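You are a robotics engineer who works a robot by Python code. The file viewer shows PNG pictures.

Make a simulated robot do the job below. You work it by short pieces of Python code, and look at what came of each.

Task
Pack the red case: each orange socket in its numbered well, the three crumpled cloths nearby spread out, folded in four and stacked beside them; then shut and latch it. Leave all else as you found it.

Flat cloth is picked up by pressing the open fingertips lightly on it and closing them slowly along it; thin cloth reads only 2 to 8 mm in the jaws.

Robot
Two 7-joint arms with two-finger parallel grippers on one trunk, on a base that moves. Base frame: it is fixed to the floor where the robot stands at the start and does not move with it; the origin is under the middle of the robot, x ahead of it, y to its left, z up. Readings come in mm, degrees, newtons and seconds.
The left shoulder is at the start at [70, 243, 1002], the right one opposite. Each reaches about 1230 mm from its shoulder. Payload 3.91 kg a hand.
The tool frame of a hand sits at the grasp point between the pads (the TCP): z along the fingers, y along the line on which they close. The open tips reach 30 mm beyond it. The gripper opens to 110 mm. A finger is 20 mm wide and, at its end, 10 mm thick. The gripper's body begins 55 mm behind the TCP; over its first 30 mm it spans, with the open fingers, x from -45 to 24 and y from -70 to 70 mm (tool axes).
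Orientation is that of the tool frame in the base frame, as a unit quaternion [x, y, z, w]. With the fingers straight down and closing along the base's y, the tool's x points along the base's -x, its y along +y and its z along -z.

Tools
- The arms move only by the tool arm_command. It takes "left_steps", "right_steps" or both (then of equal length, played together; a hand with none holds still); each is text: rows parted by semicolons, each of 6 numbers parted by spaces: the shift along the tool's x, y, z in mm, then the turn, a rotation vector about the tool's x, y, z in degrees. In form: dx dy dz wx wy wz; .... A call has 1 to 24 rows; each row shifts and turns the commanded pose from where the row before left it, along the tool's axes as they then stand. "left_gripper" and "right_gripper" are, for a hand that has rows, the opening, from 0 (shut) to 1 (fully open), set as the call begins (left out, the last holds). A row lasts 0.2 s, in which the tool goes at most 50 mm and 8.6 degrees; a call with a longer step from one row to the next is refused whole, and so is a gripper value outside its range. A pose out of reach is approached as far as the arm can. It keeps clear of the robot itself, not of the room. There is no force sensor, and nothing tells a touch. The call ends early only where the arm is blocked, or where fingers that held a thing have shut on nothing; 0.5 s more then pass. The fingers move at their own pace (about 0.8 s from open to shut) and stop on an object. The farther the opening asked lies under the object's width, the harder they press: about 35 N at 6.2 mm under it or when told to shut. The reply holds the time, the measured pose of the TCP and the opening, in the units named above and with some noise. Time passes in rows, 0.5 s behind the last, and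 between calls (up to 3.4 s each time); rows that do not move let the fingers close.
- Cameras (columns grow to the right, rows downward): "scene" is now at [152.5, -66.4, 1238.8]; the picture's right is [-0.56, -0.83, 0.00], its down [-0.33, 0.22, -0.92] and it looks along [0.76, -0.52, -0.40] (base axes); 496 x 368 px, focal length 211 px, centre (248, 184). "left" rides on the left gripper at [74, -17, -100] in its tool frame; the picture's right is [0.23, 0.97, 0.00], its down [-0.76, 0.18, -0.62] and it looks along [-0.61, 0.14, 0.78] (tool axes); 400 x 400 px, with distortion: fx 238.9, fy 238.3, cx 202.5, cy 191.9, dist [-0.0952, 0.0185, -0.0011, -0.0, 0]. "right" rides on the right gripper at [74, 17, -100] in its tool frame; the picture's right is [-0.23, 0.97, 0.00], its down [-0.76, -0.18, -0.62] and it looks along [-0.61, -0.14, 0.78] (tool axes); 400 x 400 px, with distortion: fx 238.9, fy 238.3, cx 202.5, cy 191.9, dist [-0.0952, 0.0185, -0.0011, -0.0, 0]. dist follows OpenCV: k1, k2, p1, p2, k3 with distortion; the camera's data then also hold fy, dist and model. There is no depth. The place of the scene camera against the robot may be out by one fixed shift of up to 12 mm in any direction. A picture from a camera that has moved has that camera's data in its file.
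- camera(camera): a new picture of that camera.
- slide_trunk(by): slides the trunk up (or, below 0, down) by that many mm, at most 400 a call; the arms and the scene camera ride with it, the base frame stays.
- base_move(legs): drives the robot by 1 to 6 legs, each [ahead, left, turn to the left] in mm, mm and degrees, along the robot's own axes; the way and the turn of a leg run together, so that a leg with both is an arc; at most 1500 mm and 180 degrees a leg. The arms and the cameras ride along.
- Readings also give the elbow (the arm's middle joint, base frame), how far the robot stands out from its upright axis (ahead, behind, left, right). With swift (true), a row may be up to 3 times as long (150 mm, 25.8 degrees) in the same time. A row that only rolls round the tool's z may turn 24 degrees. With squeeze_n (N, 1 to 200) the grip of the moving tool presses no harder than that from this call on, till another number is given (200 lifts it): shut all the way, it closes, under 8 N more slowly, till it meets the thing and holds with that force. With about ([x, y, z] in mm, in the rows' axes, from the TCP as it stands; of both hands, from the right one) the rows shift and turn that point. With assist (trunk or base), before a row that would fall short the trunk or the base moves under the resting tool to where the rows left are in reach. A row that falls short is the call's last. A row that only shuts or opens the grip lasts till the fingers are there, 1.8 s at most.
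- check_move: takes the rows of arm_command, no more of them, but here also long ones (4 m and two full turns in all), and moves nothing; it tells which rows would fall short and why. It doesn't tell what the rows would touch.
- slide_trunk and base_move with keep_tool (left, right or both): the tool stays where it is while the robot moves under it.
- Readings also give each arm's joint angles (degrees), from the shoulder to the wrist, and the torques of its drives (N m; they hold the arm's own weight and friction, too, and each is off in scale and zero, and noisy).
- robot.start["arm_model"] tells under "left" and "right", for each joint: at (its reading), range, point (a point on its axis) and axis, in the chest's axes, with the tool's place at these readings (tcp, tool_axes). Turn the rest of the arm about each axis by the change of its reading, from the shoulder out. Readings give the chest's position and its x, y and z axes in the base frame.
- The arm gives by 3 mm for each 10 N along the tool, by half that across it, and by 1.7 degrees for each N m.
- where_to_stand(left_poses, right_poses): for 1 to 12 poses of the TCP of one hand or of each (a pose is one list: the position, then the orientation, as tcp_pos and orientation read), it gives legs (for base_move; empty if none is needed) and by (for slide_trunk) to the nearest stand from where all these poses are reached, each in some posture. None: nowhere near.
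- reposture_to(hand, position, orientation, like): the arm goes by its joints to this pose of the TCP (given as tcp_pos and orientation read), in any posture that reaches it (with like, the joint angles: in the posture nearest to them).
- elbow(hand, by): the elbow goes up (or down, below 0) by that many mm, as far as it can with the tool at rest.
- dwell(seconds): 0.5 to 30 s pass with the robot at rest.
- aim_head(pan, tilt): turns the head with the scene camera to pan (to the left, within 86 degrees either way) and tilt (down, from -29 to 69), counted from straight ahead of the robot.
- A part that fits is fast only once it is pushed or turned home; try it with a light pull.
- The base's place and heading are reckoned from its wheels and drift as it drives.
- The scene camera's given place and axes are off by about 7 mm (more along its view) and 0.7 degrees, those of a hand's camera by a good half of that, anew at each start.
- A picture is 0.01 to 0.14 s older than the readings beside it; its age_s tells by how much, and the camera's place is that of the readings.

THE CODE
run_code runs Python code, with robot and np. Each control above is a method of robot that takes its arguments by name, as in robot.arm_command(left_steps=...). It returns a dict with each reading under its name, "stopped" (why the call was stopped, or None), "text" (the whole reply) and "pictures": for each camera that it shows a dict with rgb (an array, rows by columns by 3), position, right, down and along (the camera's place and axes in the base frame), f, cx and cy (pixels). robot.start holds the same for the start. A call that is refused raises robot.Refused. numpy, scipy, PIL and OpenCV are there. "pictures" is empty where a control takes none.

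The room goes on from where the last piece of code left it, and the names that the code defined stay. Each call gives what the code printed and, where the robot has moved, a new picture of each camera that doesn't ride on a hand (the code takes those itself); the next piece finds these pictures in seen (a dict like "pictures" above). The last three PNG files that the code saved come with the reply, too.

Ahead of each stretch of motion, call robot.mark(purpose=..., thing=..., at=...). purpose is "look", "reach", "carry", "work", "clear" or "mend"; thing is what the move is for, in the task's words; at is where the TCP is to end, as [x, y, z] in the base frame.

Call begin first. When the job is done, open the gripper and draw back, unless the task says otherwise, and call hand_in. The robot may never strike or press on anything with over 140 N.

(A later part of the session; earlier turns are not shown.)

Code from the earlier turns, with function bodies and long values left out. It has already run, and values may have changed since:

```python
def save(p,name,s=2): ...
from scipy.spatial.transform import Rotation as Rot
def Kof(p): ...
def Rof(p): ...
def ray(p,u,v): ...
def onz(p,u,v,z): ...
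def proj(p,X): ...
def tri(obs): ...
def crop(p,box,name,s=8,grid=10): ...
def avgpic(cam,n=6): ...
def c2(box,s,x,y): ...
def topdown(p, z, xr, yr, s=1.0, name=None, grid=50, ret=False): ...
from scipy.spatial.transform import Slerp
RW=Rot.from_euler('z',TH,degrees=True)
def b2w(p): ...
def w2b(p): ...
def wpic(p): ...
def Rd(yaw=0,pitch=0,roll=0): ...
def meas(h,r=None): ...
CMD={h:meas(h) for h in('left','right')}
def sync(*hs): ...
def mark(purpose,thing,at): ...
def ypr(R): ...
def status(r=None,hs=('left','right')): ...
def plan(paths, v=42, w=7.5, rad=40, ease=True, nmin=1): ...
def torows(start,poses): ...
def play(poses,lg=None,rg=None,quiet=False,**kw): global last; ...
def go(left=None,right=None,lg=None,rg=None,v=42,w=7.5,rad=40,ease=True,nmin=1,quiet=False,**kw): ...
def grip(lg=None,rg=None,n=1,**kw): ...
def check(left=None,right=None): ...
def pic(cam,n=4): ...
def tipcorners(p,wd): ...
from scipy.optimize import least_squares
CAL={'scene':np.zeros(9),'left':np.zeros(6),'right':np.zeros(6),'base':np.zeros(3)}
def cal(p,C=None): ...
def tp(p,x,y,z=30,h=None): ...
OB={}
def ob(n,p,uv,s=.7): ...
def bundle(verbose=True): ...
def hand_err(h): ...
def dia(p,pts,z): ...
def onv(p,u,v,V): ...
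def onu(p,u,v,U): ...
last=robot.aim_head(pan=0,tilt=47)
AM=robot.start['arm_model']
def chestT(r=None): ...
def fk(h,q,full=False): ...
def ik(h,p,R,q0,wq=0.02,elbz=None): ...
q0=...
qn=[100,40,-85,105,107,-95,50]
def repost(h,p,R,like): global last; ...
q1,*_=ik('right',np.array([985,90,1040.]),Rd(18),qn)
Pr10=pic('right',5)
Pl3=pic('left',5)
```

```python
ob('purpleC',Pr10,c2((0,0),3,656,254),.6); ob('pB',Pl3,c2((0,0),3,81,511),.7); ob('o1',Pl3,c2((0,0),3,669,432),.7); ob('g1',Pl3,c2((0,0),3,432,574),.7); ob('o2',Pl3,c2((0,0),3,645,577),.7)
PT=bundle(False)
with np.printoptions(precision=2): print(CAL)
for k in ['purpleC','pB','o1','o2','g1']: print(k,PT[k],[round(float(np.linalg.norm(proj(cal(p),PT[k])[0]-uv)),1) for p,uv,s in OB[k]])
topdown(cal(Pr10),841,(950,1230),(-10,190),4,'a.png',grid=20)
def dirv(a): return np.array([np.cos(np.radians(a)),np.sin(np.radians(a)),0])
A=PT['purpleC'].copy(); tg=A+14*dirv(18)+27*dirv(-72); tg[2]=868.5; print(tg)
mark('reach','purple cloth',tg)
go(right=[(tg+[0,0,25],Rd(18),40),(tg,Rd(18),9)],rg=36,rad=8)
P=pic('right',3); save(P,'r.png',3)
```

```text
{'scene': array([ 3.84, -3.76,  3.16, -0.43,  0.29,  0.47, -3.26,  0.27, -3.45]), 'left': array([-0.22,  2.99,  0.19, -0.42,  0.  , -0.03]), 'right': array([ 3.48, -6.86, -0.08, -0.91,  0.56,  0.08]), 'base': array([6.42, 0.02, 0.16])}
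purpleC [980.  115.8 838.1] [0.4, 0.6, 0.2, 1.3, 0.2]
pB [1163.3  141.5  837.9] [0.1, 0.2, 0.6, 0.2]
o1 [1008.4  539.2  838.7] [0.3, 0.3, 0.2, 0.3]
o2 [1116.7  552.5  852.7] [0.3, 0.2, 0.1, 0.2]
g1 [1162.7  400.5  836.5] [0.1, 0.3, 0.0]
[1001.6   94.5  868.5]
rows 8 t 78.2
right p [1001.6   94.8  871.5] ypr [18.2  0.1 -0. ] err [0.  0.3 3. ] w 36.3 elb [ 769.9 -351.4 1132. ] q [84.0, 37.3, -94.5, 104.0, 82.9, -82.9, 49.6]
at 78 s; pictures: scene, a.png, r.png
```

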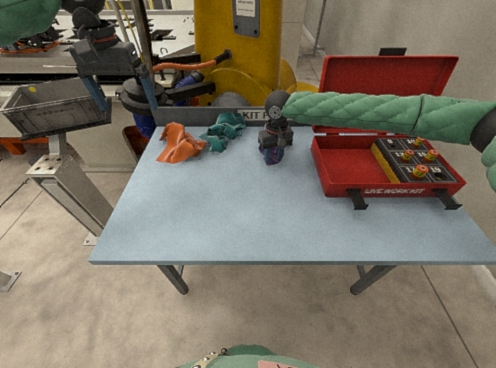

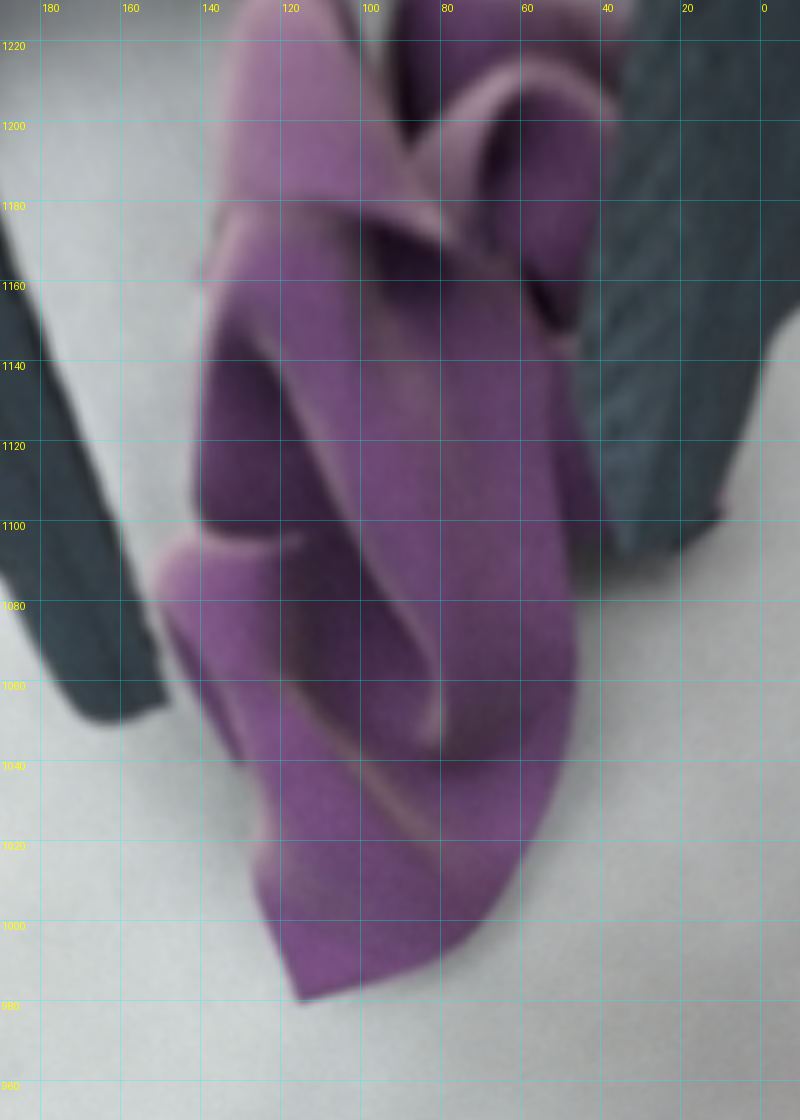

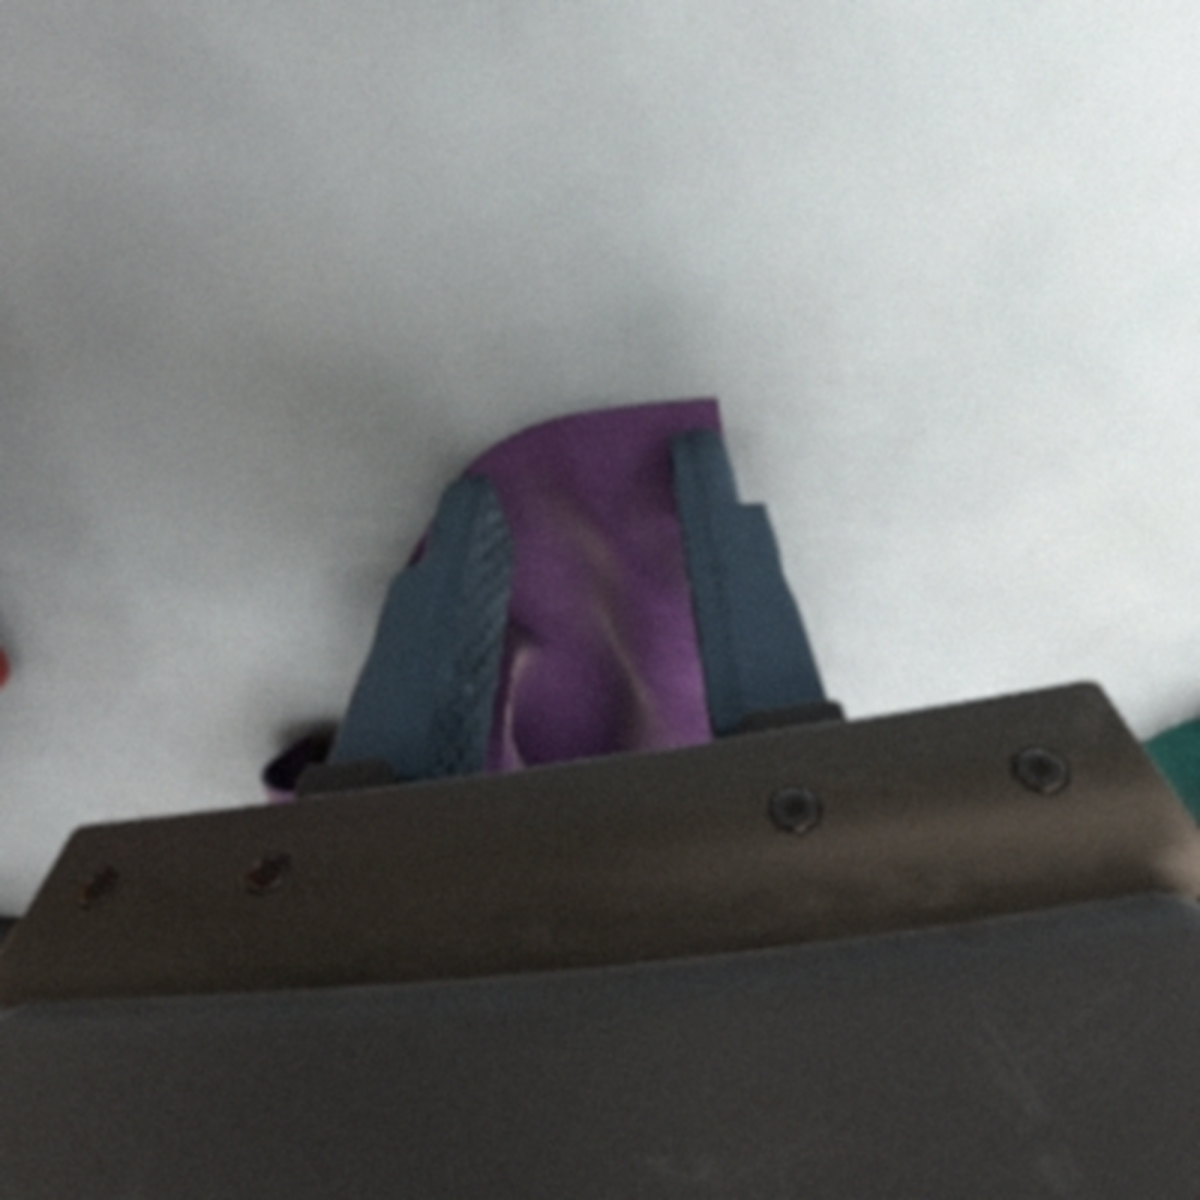

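```python
mark('work','purple cloth',tg)
grip(rg=0,squeeze_n=25)
P=pic('right',3); crop(P,(120,90,280,260),'r.png',5)
```

```text
rows 1 t 80.0
right p [1002.    95.5  871.5] ypr [18.  -0.2 -0.1] err [0.4 1.  3. ] w 2.5 elb [ 771.1 -349.6 1131. ] q [84.0, 37.2, -94.5, 103.8, 83.0, -83.2, 49.7]
at 80 s; pictures: scene, r.png
```

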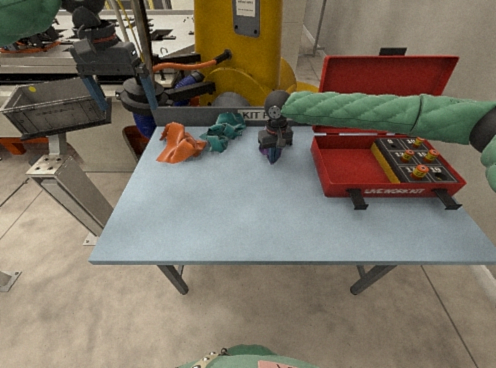

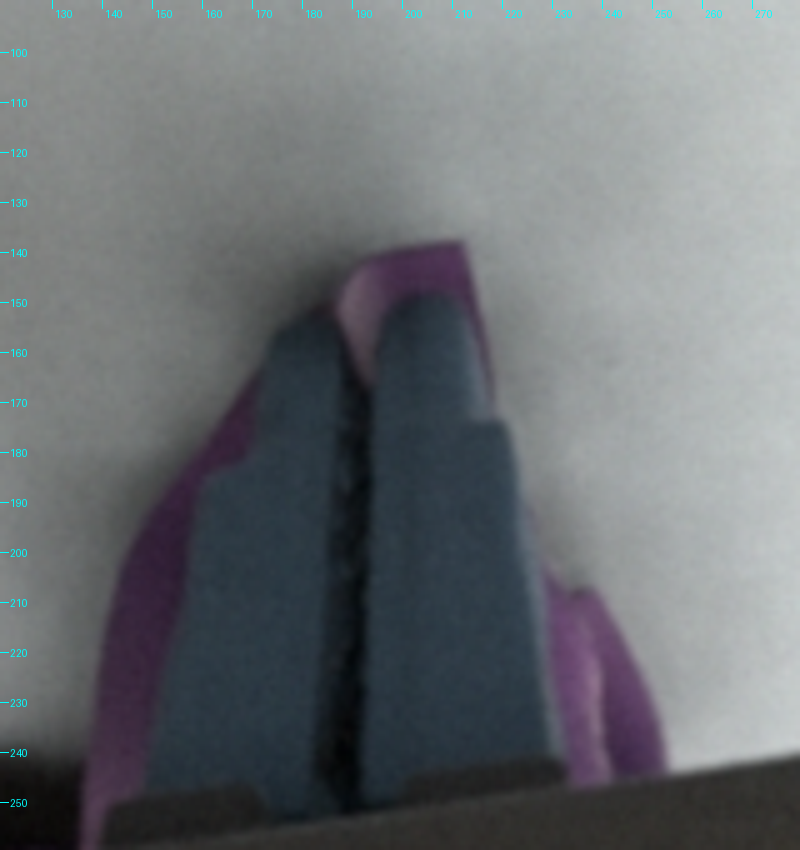

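```python
tg=np.array([860,150,1300.]); p0=CMD['right'][0]
mark('work','purple cloth',tg)
go(right=[(p0+[-15,5,130],Rd(18),35),(tg,Rd(18),42)],rad=80)
P=pic('scene',5); crop(P,(180,10,340,230),'a.png',5); Ps6=P
P=pic('right',3); save(P,'r.png',2); Pr11=P
```

```text
rows 13 t 83.2
right p [ 860.6  150.2 1299.6] ypr [18.  -0.2 -0.1] err [ 0.6  0.2 -0.4] w 2.5 elb [ 747.8 -326.6 1372. ] q [113.4, 34.2, -81.4, 111.2, 116.2, -102.4, 63.9]
at 85 s; pictures: scene, a.png, r.png
```

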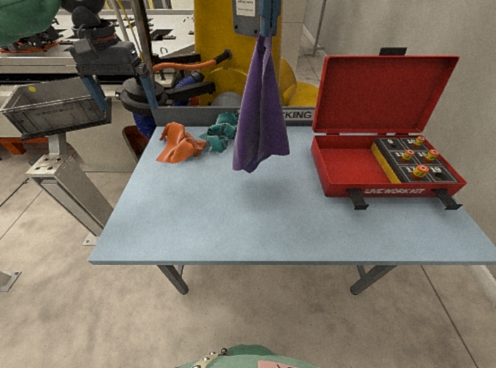

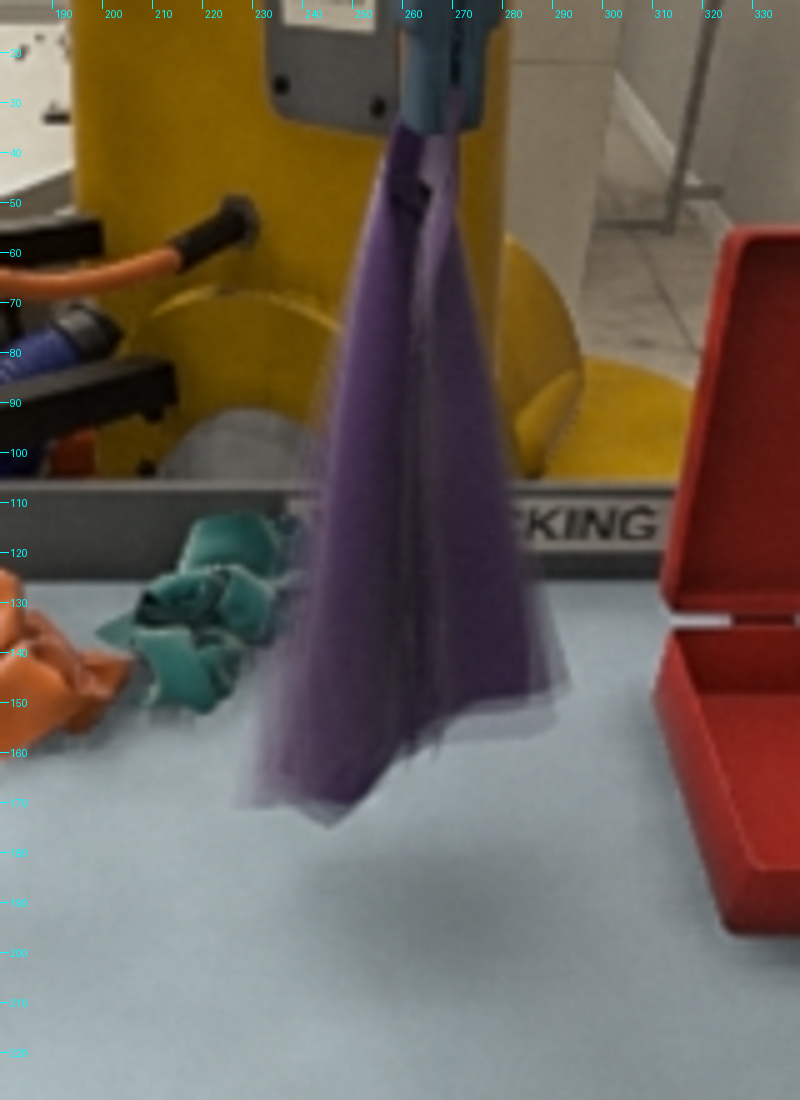

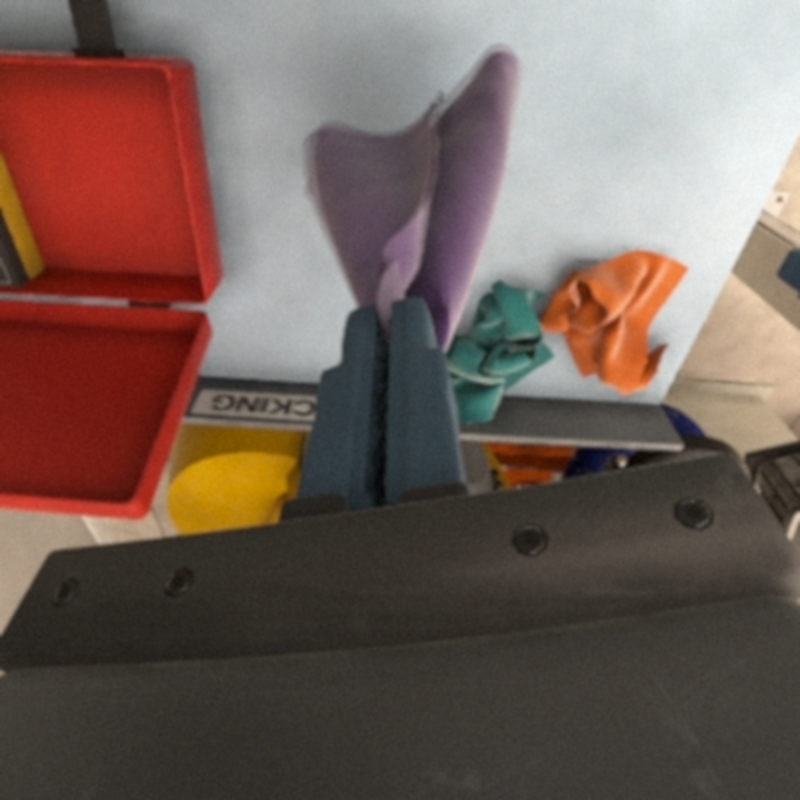

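```python
Ps6=pic('scene',3); crop(Ps6,(200,20,320,200),'a.png',6)
Pr11=pic('right',3); crop(Pr11,(120,0,300,200),'r.png',5)
Pl4=pic('left',2); save(Pl4,'l.png',2)
```

```text
at 88 s; pictures: a.png, r.png, l.png
```

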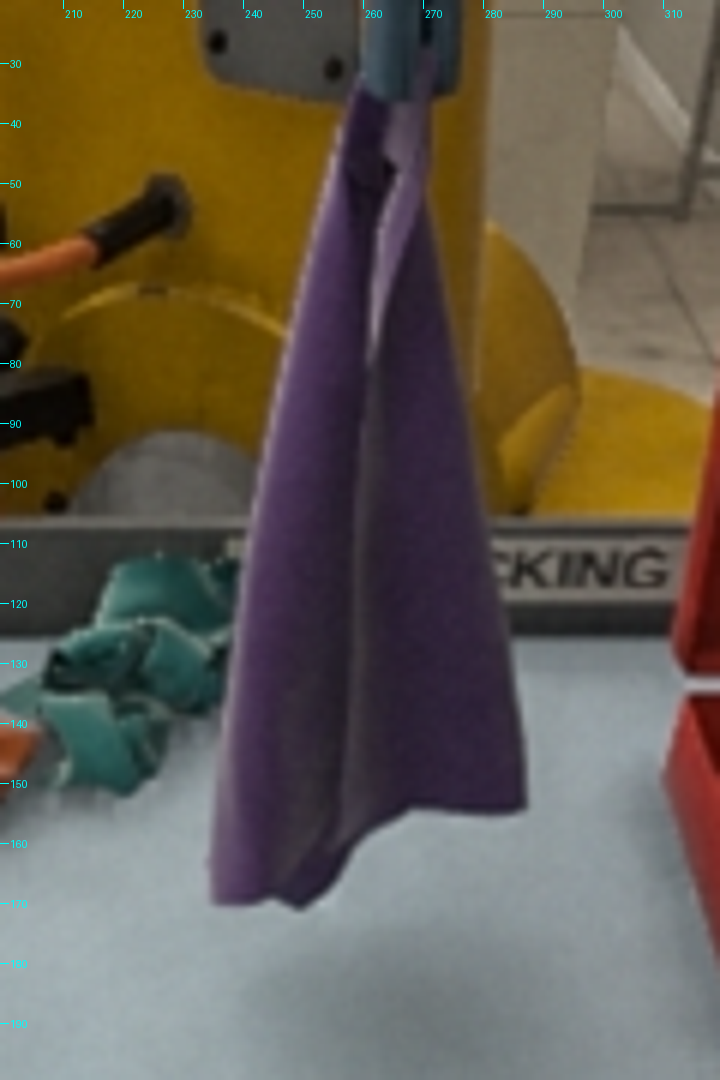

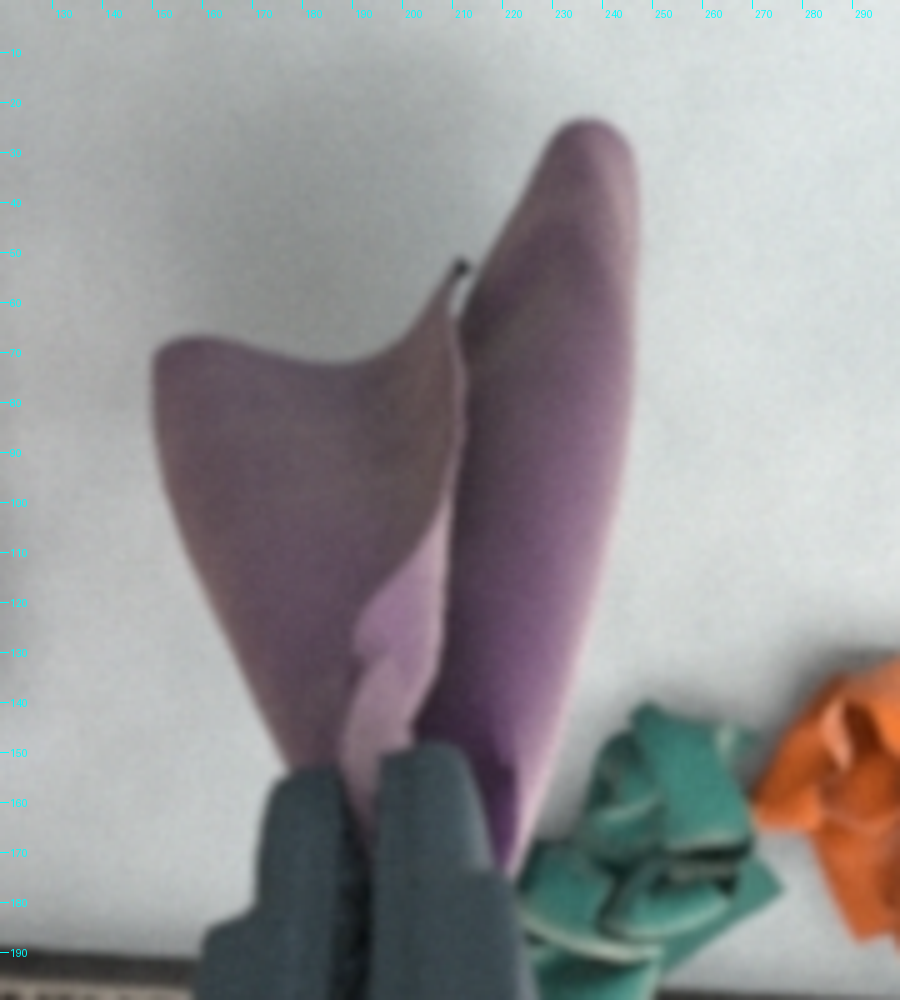

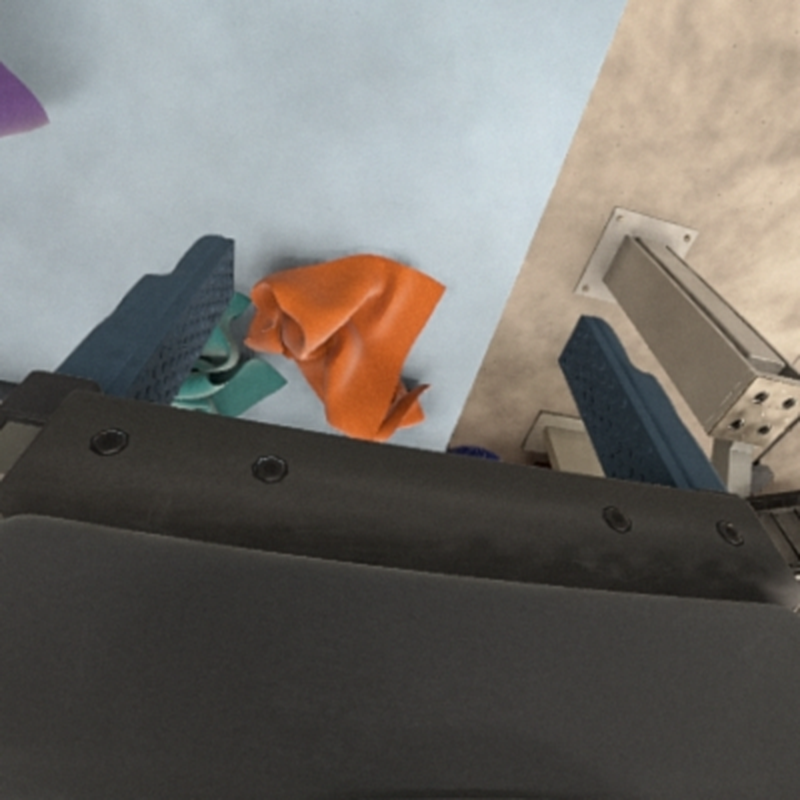

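```python
cs,cr,cl=cal(Ps6),cal(Pr11),cal(Pl4)
tip=Pr11['tool'][0]-[0,0,30]
for n,o in {'left lobe':[(cs,235,169.5),(cr,241,25),(cl,24,60)],'right lobe':[(cs,287,154),(cr,151,69)],'corner':[(cs,256,160),(cr,212,52.5)],'corner2':[(cs,255,158),(cr,212,52.5)]}.items():
    X,e=tri(o); print(n,X,e,np.linalg.norm(X-tip))
o,d=ray(cr,212,52.5)
for L in (250,270,290,310,330):
    t=np.linspace(200,600,2000); X=o+t[:,None]*d; i=np.argmin(abs(np.linalg.norm(X-tip,axis=1)-L)); print(L,X[i],proj(cs,X[i]))
o,d=ray(cs,250,171)
for U in (820,860,900,940): X=o+d*(U-o[0])/d[0]; print(X,np.linalg.norm(X-tip),proj(cr,X),proj(cl,X))
Ps6=pic('scene',12)
q=dict(Ps6); q['rgb']=np.clip((Ps6['rgb']/255.)**.6*330,0,255).astype(np.uint8); crop(q,(220,90,300,185),'a.png',10)
```

```text
left lobe [851.  229.9 935.6] [5.9, 55.1, 54.7] 343.51855389866154
right lobe [868.8  75.2 983.4] [0.1, 0.1] 296.02851053422694
corner [835.8 166.9 990.2] [2.5, 2.5] 280.9497816592048
corner2 [834.9 168.2 997.8] [0.9, 0.9] 273.5656104219168
250 [ 831.7  167.7 1022. ] [[255.1 151.7]]
270 [ 834.5  168.8 1001.6] [[254.5 157. ]]
290 [837.3 169.9 981.2] [[253.9 162. ]]
310 [840.1 171.  961. ] [[253.3 166.6]]
330 [842.9 172.1 940.8] [[252.8 171.1]]
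[820.  180.6 963.5] 310.29432622846986 [[219.5  39.6]] [[-93.4 -52. ]]
[860.  180.1 924.3] 346.58110597340556 [[215.   61.8]] [[-35.    7.7]]
[900.  179.6 885.1] 387.5867730012117 [[211.6  79.3]] [[-3.1 41.7]]
[940.  179.1 846. ] 431.96955871080974 [[208.8  93.3]] [[19.1 65.7]]
at 88 s; pictures: a.png
```

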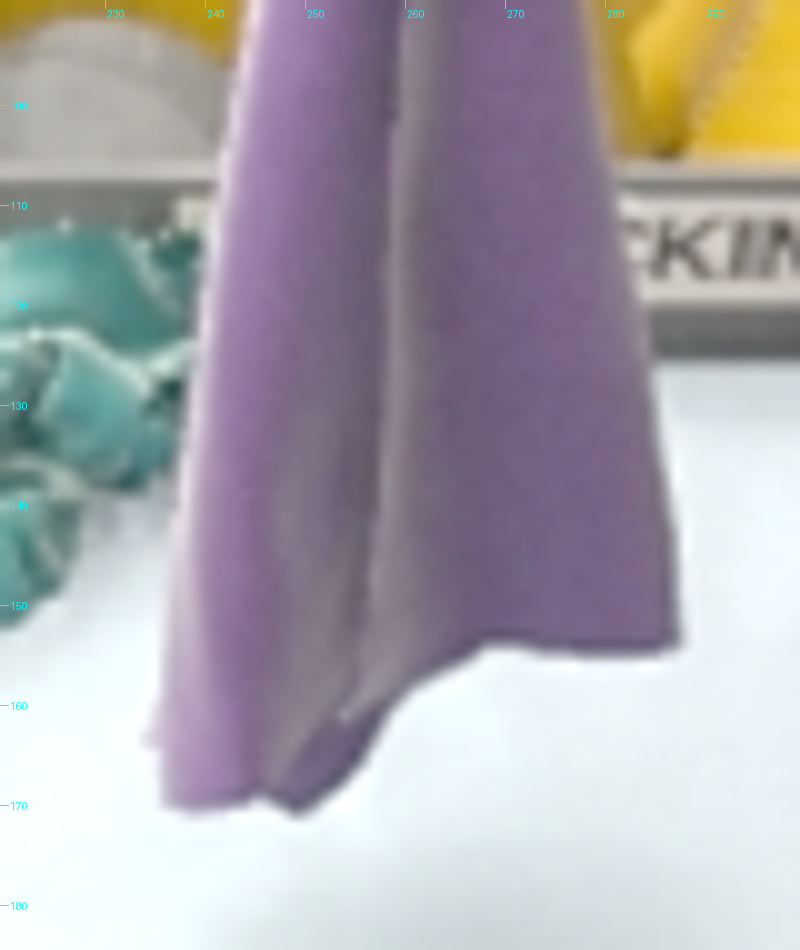

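```python
def onsph(p,u,v,c,L):
    o,d=ray(p,u,v); b=d@(c-o); q=b*b-((c-o)@(c-o)-L*L); return o+d*(b+np.sqrt(q))
for uv,L in [((212,52.5),288),((205,62),288),((196,70),289),((180,72),291),((160,67),294),((150,72),296),((213,61),300),((222,43),305),((231,26),310),((240,24),312),((247,35),320)]:
    X=onsph(cr,*uv,tip,L); print(uv,X,proj(cs,X))
ql=last['left_joint angles']
for yaw,pit in ((-10,90),(-20,90),(-35,90),(-20,75),(-50,90)):
    R=Rd(yaw,pit); E=np.array([837,170,998.])
    for back in (90,15):
        print(yaw,pit,back,*ik('left',E-R.apply([0,0,back]),R,ql))
```

```text
(212, 52.5) [837.  169.8 983.2] [[253.9 161.5]]
(205, 62) [851.9 160.4 981.9] [[257.2 158.3]]
(196, 70) [865.4 147.1 980.7] [[261.7 155.5]]
(180, 72) [870.6 121.5 980.2] [[270.6 154.4]]
(160, 67) [865.   89.5 982. ] [[282.  155.2]]
(150, 72) [873.4  73.6 984. ] [[287.4 152.8]]
(213, 61) [851.2 173.5 970.6] [[252.5 161.5]]
(222, 43) [823.9 184.7 968.8] [[248.5 168.6]]
(231, 26) [799.3 195.2 969.1] [[244.6 174.9]]
(240, 24) [795.3 208.2 970.1] [[239.7 175.7]]
(247, 35) [809.4 222.8 962.2] [[234.6 174.1]]
-10 90 90 [  77.1   25.4 -112.4  143.5  -29.9 -114.5   95.5] 14.9 4.0 [ 801.   638.9 1052.4]
-10 90 15 [  83.9   28.2 -112.3  139.3  -20.  -103.8  101.9] 0.0 0.0 [ 802.2  663.2 1112.5]
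-20 90 90 [  68.4   35.6 -106.2  143.5  -39.6  -93.2   91.6] 26.7 6.6 [737.5 722.4 999.1]
-20 90 15 [  76.1   35.7 -105.   140.5  -25.3  -87.1   95.2] 0.0 0.0 [ 757.4  723.9 1058.9]
-35 90 90 [ 63.3  50.4 -97.9 143.5 -41.5 -57.5  96.5] 25.7 6.4 [ 643.2  829.2 1005.7]
-35 90 15 [ 62.   44.4 -89.4 140.4 -25.4 -59.8  86. ] 0.0 0.0 [676.9 787.9 984.8]
-20 75 90 [ 63.9  31.1 -89.2 143.5 -13.2 -99.7  79.4] 53.0 8.5 [746.7 684.1 966.9]
-20 75 15 [ 76.7  36.1 -97.7 142.2  -3.7 -86.4  89.7] 0.0 0.0 [ 758.3  726.3 1068.3]
-50 90 90 [ 24.8  50.6 -49.2 143.5   2.5 -27.   48.5] 4.8 1.4 [486.8 834.1 856.9]
-50 90 15 [ 34.5  43.4 -57.  138.1   0.4 -32.7  51. ] 0.0 0.0 [563.9 783.3 848.1]
at 88 s; pictures: none, as the robot has not moved
```

```python
tr=np.array([1005,105,1340.]); Rr=Rd(-2)
E1=tr+[-14.8,26.7,-316]; Rl=Rd(-35,90); tl=E1+[0,0,14]-Rl.apply([0,0,125]); print(E1,tl)
pl_=plan({'left':[(tl,Rl)],'right':[(tr,Rr)]},v=30)
q=ql
for p,R in pl_['left'][::2]+pl_['left'][-1:]:
    q,e1,e2,el=ik('left',p,R,q); print(p,q,e1,e2,el)
def checkp(poses):
    a={h+'_steps':'; '.join(torows(CMD[h],poses[h][:24])) for h in poses}
    print(robot.check_move(**a)['text'])
checkp(pl_)
```

```text
[ 990.2  131.7 1024. ] [ 887.8  203.4 1038. ]
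[ 880.3  458.7 1145.3] [ 99.9  59.2 -83.1 121.4  99.6 -97.9  61.5] 0.0 0.0 [ 614.9  882.7 1235.2]
[ 881.5  417.7 1128. ] [ 97.5  59.4 -82.2 127.6  88.3 -87.1  62.7] 0.0 0.0 [ 615.8  883.5 1222.8]
[ 882.7  376.7 1110.8] [ 94.1  59.  -82.2 133.1  74.  -77.3  65.7] 0.0 0.0 [ 621.   881.3 1205.1]
[ 883.9  335.7 1093.6] [ 89.3  57.7 -82.6 137.4  56.  -69.4  70.3] 0.0 0.0 [ 632.   874.3 1178.4]
[ 885.1  294.7 1076.3] [ 82.5  55.4 -82.9 139.8  34.7 -63.7  75.1] 0.0 0.0 [ 647.1  860.9 1138.2]
[ 886.3  253.6 1059.1] [ 74.2  52.1 -82.9 139.9  11.8 -58.9  79.1] 0.0 0.0 [ 660.8  840.9 1084.2]
[ 887.5  212.6 1041.9] [ 65.6  48.2 -82.3 137.4 -11.5 -53.3  82.7] 0.0 0.0 [ 667.8  814.7 1022.1]
[ 887.8  203.4 1038. ] [ 63.7  47.2 -82.  136.4 -16.7 -51.8  83.6] 0.0 0.0 [ 668.2  807.9 1007.6]
every row is in reach
at 88 s; pictures: scene
```

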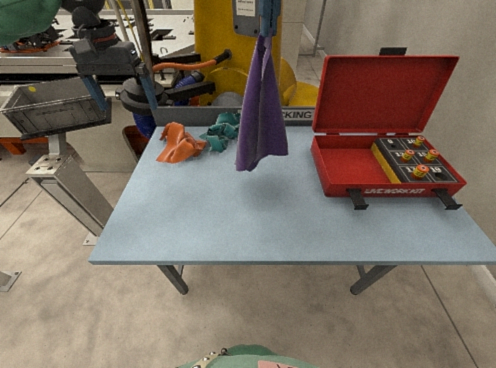

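```python
import inspect
def plan(paths,v=42,w=7.5,rad=40,ease=True,nmin=1):
    hs=list(paths); n=len(paths[hs[0]])
    P={h:[np.array(CMD[h][0],float)]+[np.array(x[0],float) for x in paths[h]] for h in hs}
    Q={h:[CMD[h][1]] for h in hs}
    for h in hs:
        for x in paths[h]: Q[h].append(x[1] if len(x)>1 and x[1] is not None else Q[h][-1])
    vs=[min([paths[h][i][2] for h in hs if len(paths[h][i])>2] or [v]) for i in range(n)]
    M=60; sl={h:Slerp(np.arange(n+1),Rot.concatenate(Q[h])) for h in hs}
    ts=np.linspace(0,n,n*M+1)
    L=[max(np.linalg.norm(P[h][i+1]-P[h][i]) for h in hs) for i in range(n)]
    def lin(h,t):
        i=min(int(t),n-1); return P[h][i]+(P[h][i+1]-P[h][i])*(t-i)
    def pos(h,t):
        k=int(round(t))
        if 0<k<n and rad>0:
            a=min(.45,rad/max(L[k-1],1e-6)); b=min(.45,rad/max(L[k],1e-6))
            if k-a<t<k+b:
                s=.5*(t-k+a)/a if t<k else .5+.5*(t-k)/b
                return (1-s)**2*lin(h,k-a)+2*s*(1-s)*P[h][k]+s*s*lin(h,k+b)
        return lin(h,t)
    D={h:np.array([pos(h,t) for t in ts]) for h in hs}
    c=np.zeros(len(ts)-1); vv=np.repeat(vs,M)
    for h in hs:
        Rs=sl[h](ts); c=np.maximum(c,np.linalg.norm(np.diff(D[h],axis=0),axis=1)/vv)
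        c=np.maximum(c,np.degrees((Rs[:-1].inv()*Rs[1:]).magnitude())/w)
    C=np.r_[0,np.cumsum(c+1e-9)]; T=C[-1]
    if ease=='soft':   # ramps one swing period long
        wts=np.convolve(np.ones(max(int(np.ceil(T)),nmin)),np.ones(5))
    elif ease and T>1.5:
        N=max(int(np.ceil(T+1.0)),nmin); wts=np.ones(N); wts[0]=.55; wts[-1]=.45
    else:
        wts=np.ones(max(int(np.ceil(T-1e-4)),nmin,1))
    s=np.cumsum(wts)/wts.sum()*T; tt=np.clip(np.interp(s,C,ts),0,n); tt[-1]=n
    return {h:[(pos(h,t),sl[h]([t])[0]) for t in tt] for h in hs}
mark('reach','purple cloth',tl)
go(left=[(tl,Rl)],right=[(tr,Rr)],ease='soft',lg=44)
```

```text
rows 17 t 92.8
left p [ 888.1  203.3 1038.3] ypr [-20.9  89.8 -13.9] err [ 0.3 -0.1  0.3] w 43.7 elb [ 666.4  807.8 1022. ] q [65.2, 47.9, -83.4, 137.6, -17.2, -52.8, 84.9]
right p [1005.3  105.7 1339.5] ypr [-2.1 -0.  -0.3] err [ 0.3  0.7 -0.5] w 2.5 elb [ 746.  -308.2 1399. ] q [116.9, 32.1, -88.7, 91.7, 113.2, -104.4, 65.3]
at 93 s; pictures: scene
```

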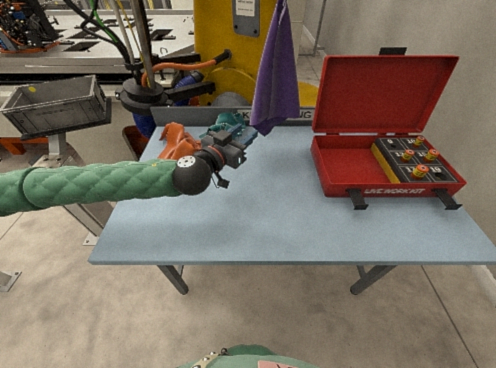

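```python
def bright(p,g=.65,k=300):
    q=dict(p); q['rgb']=np.clip((p['rgb']/255.)**g*k,0,255).astype(np.uint8); return q
Ps7=pic('scene',3); crop(bright(Ps7),(200,0,330,170),'a.png',6)
Pr12=pic('right',3); crop(Pr12,(100,0,320,200),'r.png',4)
Pl5=pic('left',3); crop(bright(Pl5),(0,0,400,280),'l.png',3,20)
```

```text
at 93 s; pictures: a.png, r.png, l.png
```

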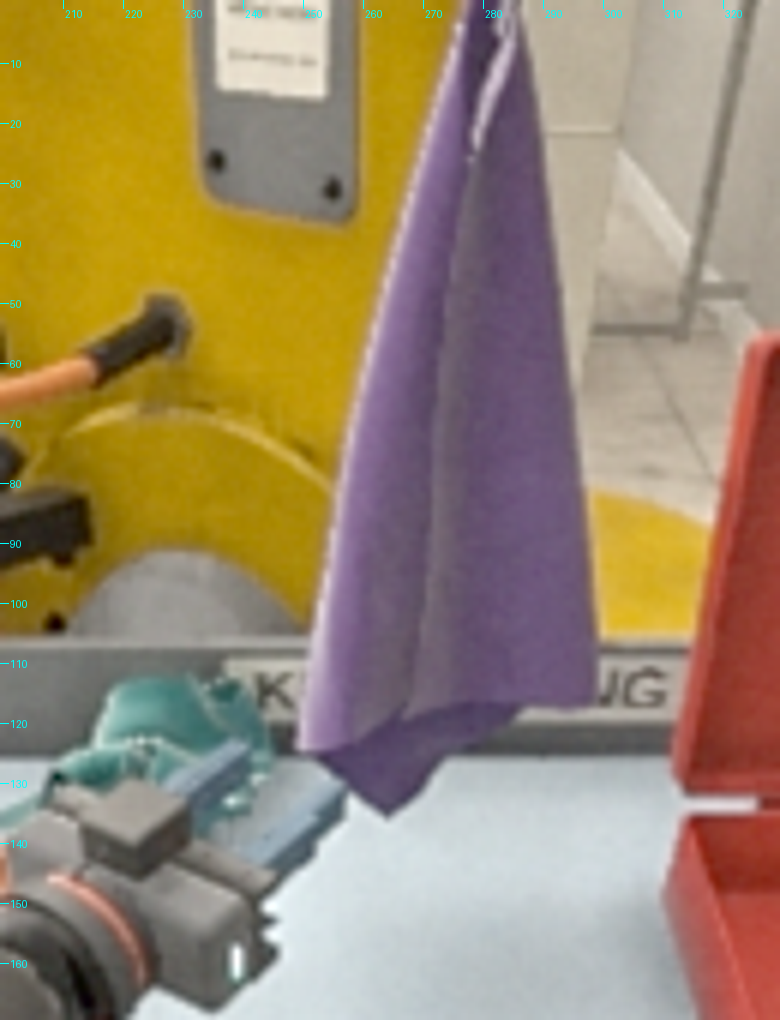

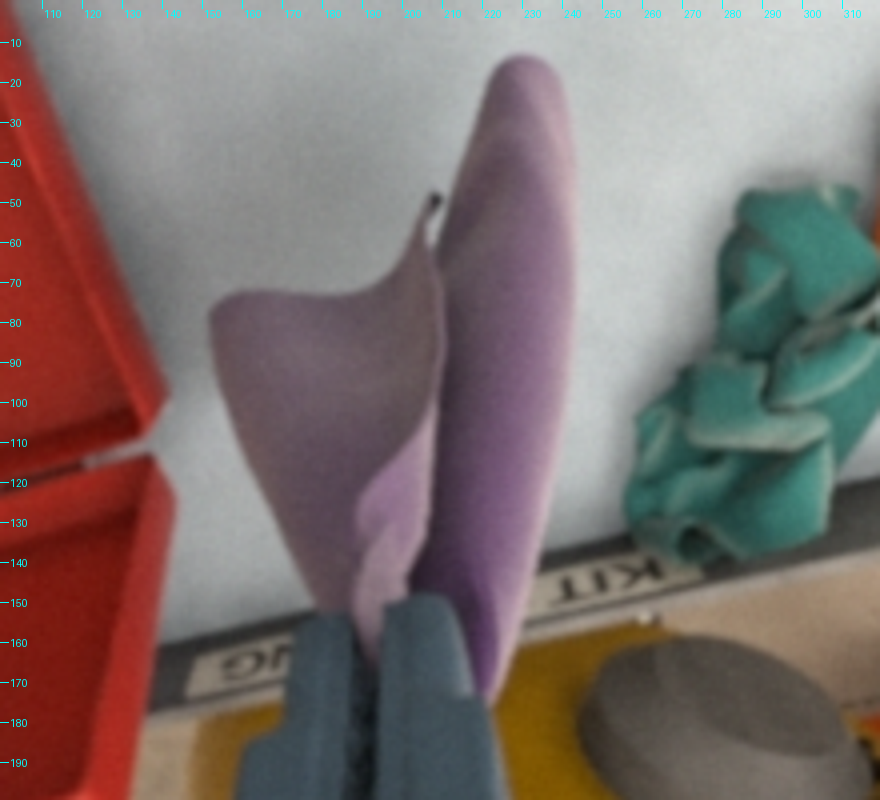

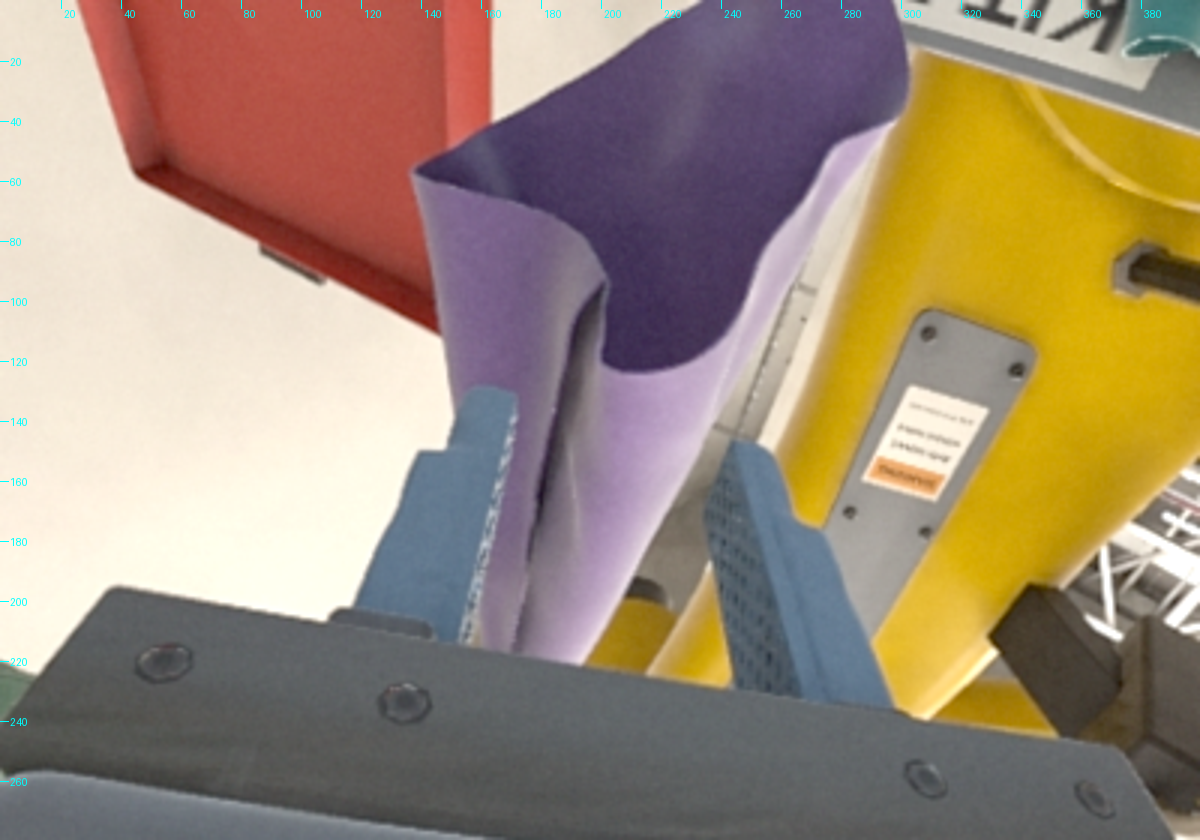

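```python
Pl5=pic('left',10); crop(bright(Pl5),(160,55,250,185),'l.png',8)
cs,cr,cl=cal(Ps7),cal(Pr12),cal(Pl5); tip=Pr12['tool'][0]-[0,0,30]
for n,o in {'E':[(cs,266.5,119),(cr,208.5,49.5)],'E3':[(cs,266.5,119),(cr,208.5,49.5),(cl,200,94)],'right lobe':[(cs,298.5,117.5),(cr,151.5,79),(cl,137,57)],'left lobe':[(cs,252,124.5),(cr,230,13),(cl,215,124)]}.items():
    X,e=tri(o); print(n,X,e,np.linalg.norm(X-tip),proj(cl,X))
for uv,L in [((208.5,49.5),288),((201,62),288),((190,72),289),((165,72),294),((210,58),290),((215,35),295),((222,17),300),((232,13),302),((241,30),308)]:
    X=onsph(cr,*uv,tip,L); print(uv,X,proj(cl,X))
```

```text
E [ 985.7  127.3 1024.7] [1.0, 1.0] 286.24356464241254 [[200.1  85.6]]
E3 [ 983.9  128.4 1029.1] [2.8, 2.3, 2.8] 282.1200356971738 [[198.8  91. ]]
right lobe [1001.5   27.1 1024.6] [3.5, 2.0, 2.6] 295.5292202686613 [[136.7  54.4]]
left lobe [ 945.7  170.9 1032.6] [3.0, 4.0, 2.1] 290.6363227367651 [[214.1 121.2]]
(208.5, 49.5) [ 985.8  126.3 1022.9] [[199.7  83.2]]
(201, 62) [1000.5  110.4 1021.6] [[195.6  75.2]]
(190, 72) [1010.5   89.3 1021. ] [[185.2  67.5]]
(165, 72) [ 999.7   50.3 1020.8] [[150.8  56.6]]
(210, 58) [ 998.7  125.5 1020.3] [[207.5  79.1]]
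(215, 35) [ 969.5  140.6 1018.8] [[203.5  85.5]]
(222, 17) [ 949.2  155.9 1019.1] [[204.7  95.3]]
(232, 13) [ 947.8  170.8 1020.3] [[220.1 104.7]]
(241, 30) [ 973.3  180.5 1012.4] [[250.   95.1]]
at 93 s; pictures: l.png
```

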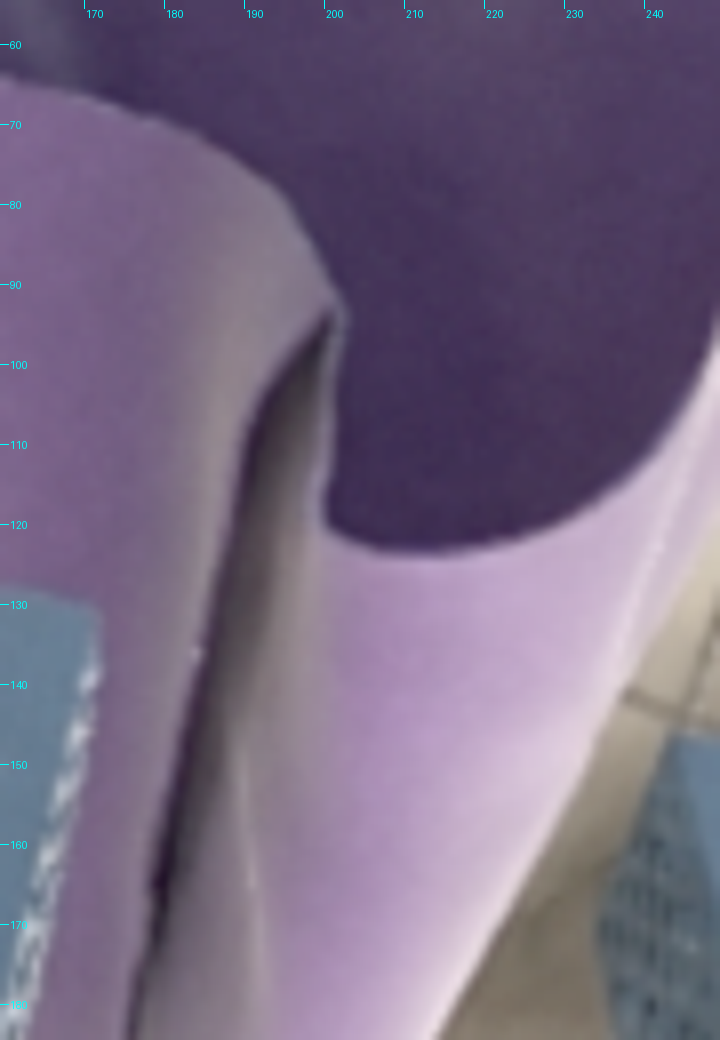

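```python
crop(Pr12,(185,5,250,115),'r.png',9)
def curve3(p1,pts1,p2,poly2):
    poly2=np.array(poly2,float); D=np.concatenate([np.linspace(a,b,30) for a,b in zip(poly2[:-1],poly2[1:])]); out=[]
    for uv in pts1:
        best=min((tri([(p1,*uv),(p2,*q)]) for q in D),key=lambda x:sum(x[1])); out.append(best)
    return out
edgeR=[(208,48.5),(206,52),(205.3,56),(206.5,61),(208.5,67),(209.7,76),(209.3,90),(207.5,105)]
for X,e in curve3(cl,[(201,93),(196,98),(191,105),(188.5,118),(185,135),(181,155)],cr,edgeR): print('edge',X,e)
wallR=[(208.5,62),(210,55),(213,43),(217,30),(221,19),(226,14),(232,13),(238,18),(241,28)]
for X,e in curve3(cl,[(202,95),(201,103),(200,112),(199.5,119),(205,123),(215,124),(230,120)],cr,wallR): print('wall hem',X,e)
```

```text
edge [1002.2  119.9 1036. ] [0.0, 0.0]
edge [ 995.5  119.7 1040.3] [0.0, 0.0]
edge [ 984.2  123.1 1044.5] [0.0, 0.0]
edge [ 979.8  126.2 1055.7] [0.0, 0.0]
edge [ 988.3  120.8 1078.7] [0.0, 0.0]
edge [ 987.5  121.5 1102.8] [0.0, 0.0]
wall hem [ 962.   145.8 1024. ] [0.0, 0.0]
wall hem [ 952.9  152.  1027. ] [0.0, 0.0]
wall hem [ 949.5  155.1 1032.6] [0.0, 0.0]
wall hem [ 948.3  156.8 1037.4] [0.0, 0.0]
wall hem [ 946.4  163.5 1037.4] [0.0, 0.0]
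wall hem [ 948.7  170.7 1035.6] [0.0, 0.0]
wall hem [ 958.5  177.2 1031.5] [0.0, 0.0]
at 93 s; pictures: r.png
```

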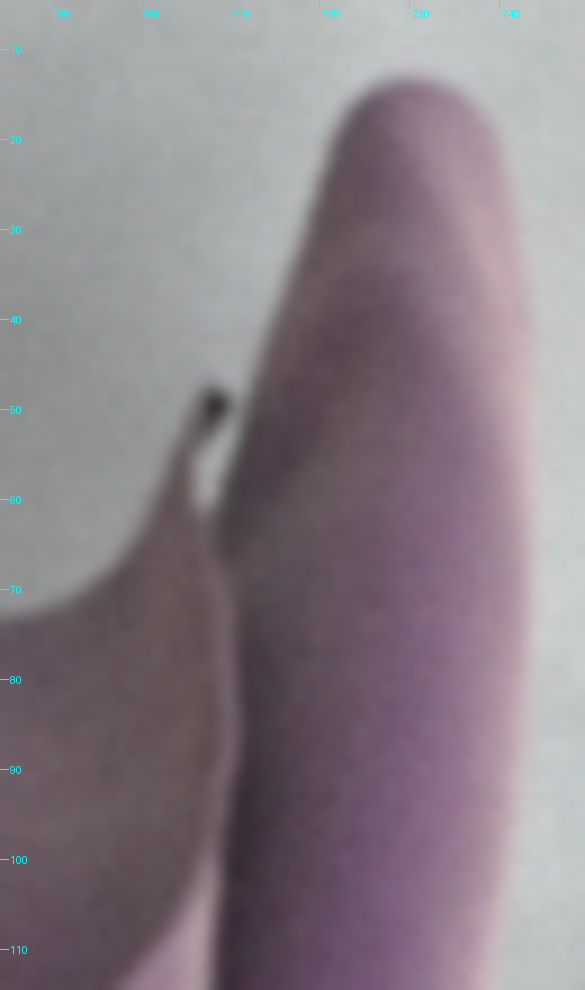

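```python
az=-20; d=dirv(az); n=dirv(az+90); Pin=np.array([982.9,126.9,1050]); Rl=Rd(az,90)
def tcp_s(s,lat=0): return Pin+(lat-13)*n+(s-30)*d
mark('reach','purple cloth',tcp_s(18))
go(left=[(tcp_s(-55,-2),Rl,25),(tcp_s(-6),Rl,12)],lg=26,rad=15)
Pr13=pic('right',3); crop(Pr13,(160,0,270,120),'r.png',7)
Pl6=pic('left',3); crop(bright(Pl6),(140,70,270,220),'l.png',6)
```

```text
rows 8 t 95.4
code9:79: UserWarning: Gimbal lock detected. Setting third angle to zero since it is not possible to uniquely determine all angles.
  if not quiet: print('rows',N,'t',last['time_s']); status(hs=hs)
left p [ 945.4  126.7 1049.9] ypr [-20.  90.   0.] err [ 0.8 -0.3 -0.1] w 25.7 elb [750.5 688.7 994. ] q [66.2, 32.1, -82.0, 128.8, -16.9, -73.4, 81.1]
at 96 s; pictures: scene, r.png, l.png
```

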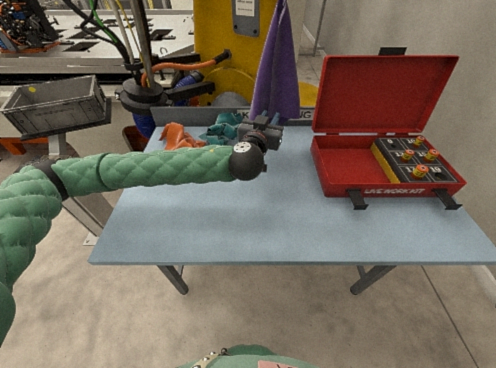

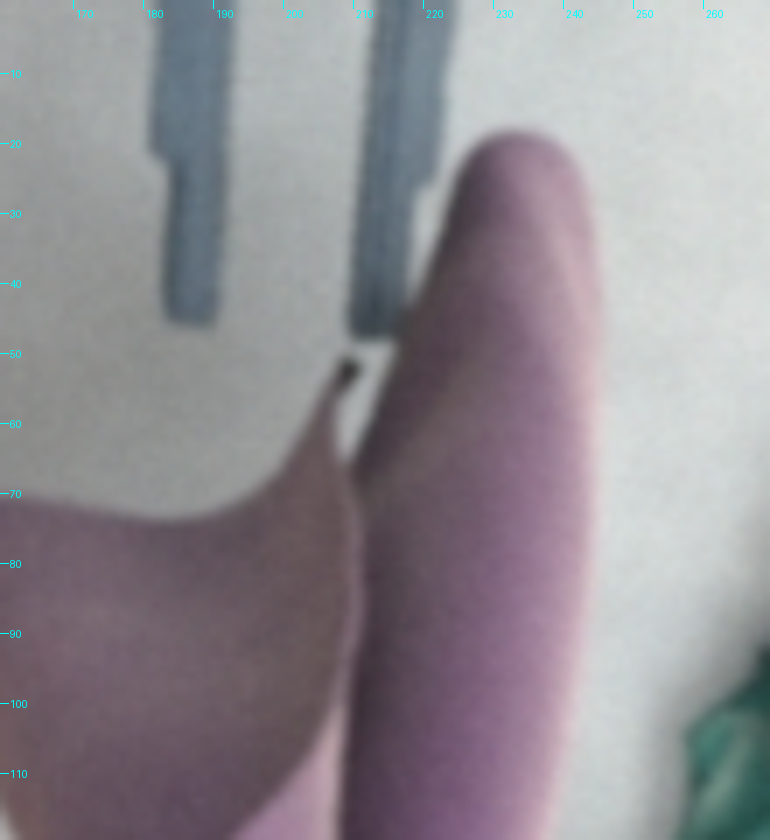

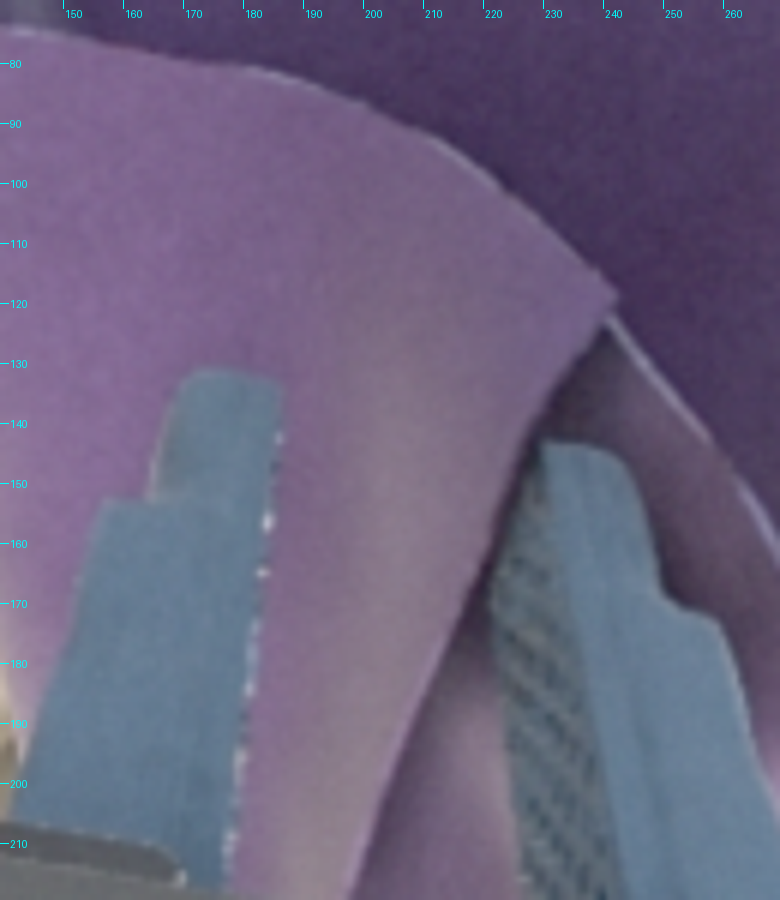

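```python
import warnings; warnings.filterwarnings('ignore')
go(left=[(tcp_s(-2,3),Rl,8),(tcp_s(22,3),Rl,10)],rad=3)
Pr13=pic('right',3); crop(Pr13,(160,0,270,120),'r.png',7)
Pl6=pic('left',3); crop(bright(Pl6),(140,70,290,220),'l.png',6)
```

```text
rows 5 t 96.8
left p [ 972.2  120.4 1050.4] ypr [-13.6  89.9  -6.6] err [0.3 0.2 0.4] w 25.7 elb [756.9 682.9 999. ] q [67.0, 31.3, -81.7, 125.6, -16.2, -71.0, 81.6]
at 97 s; pictures: scene, r.png, l.png
```

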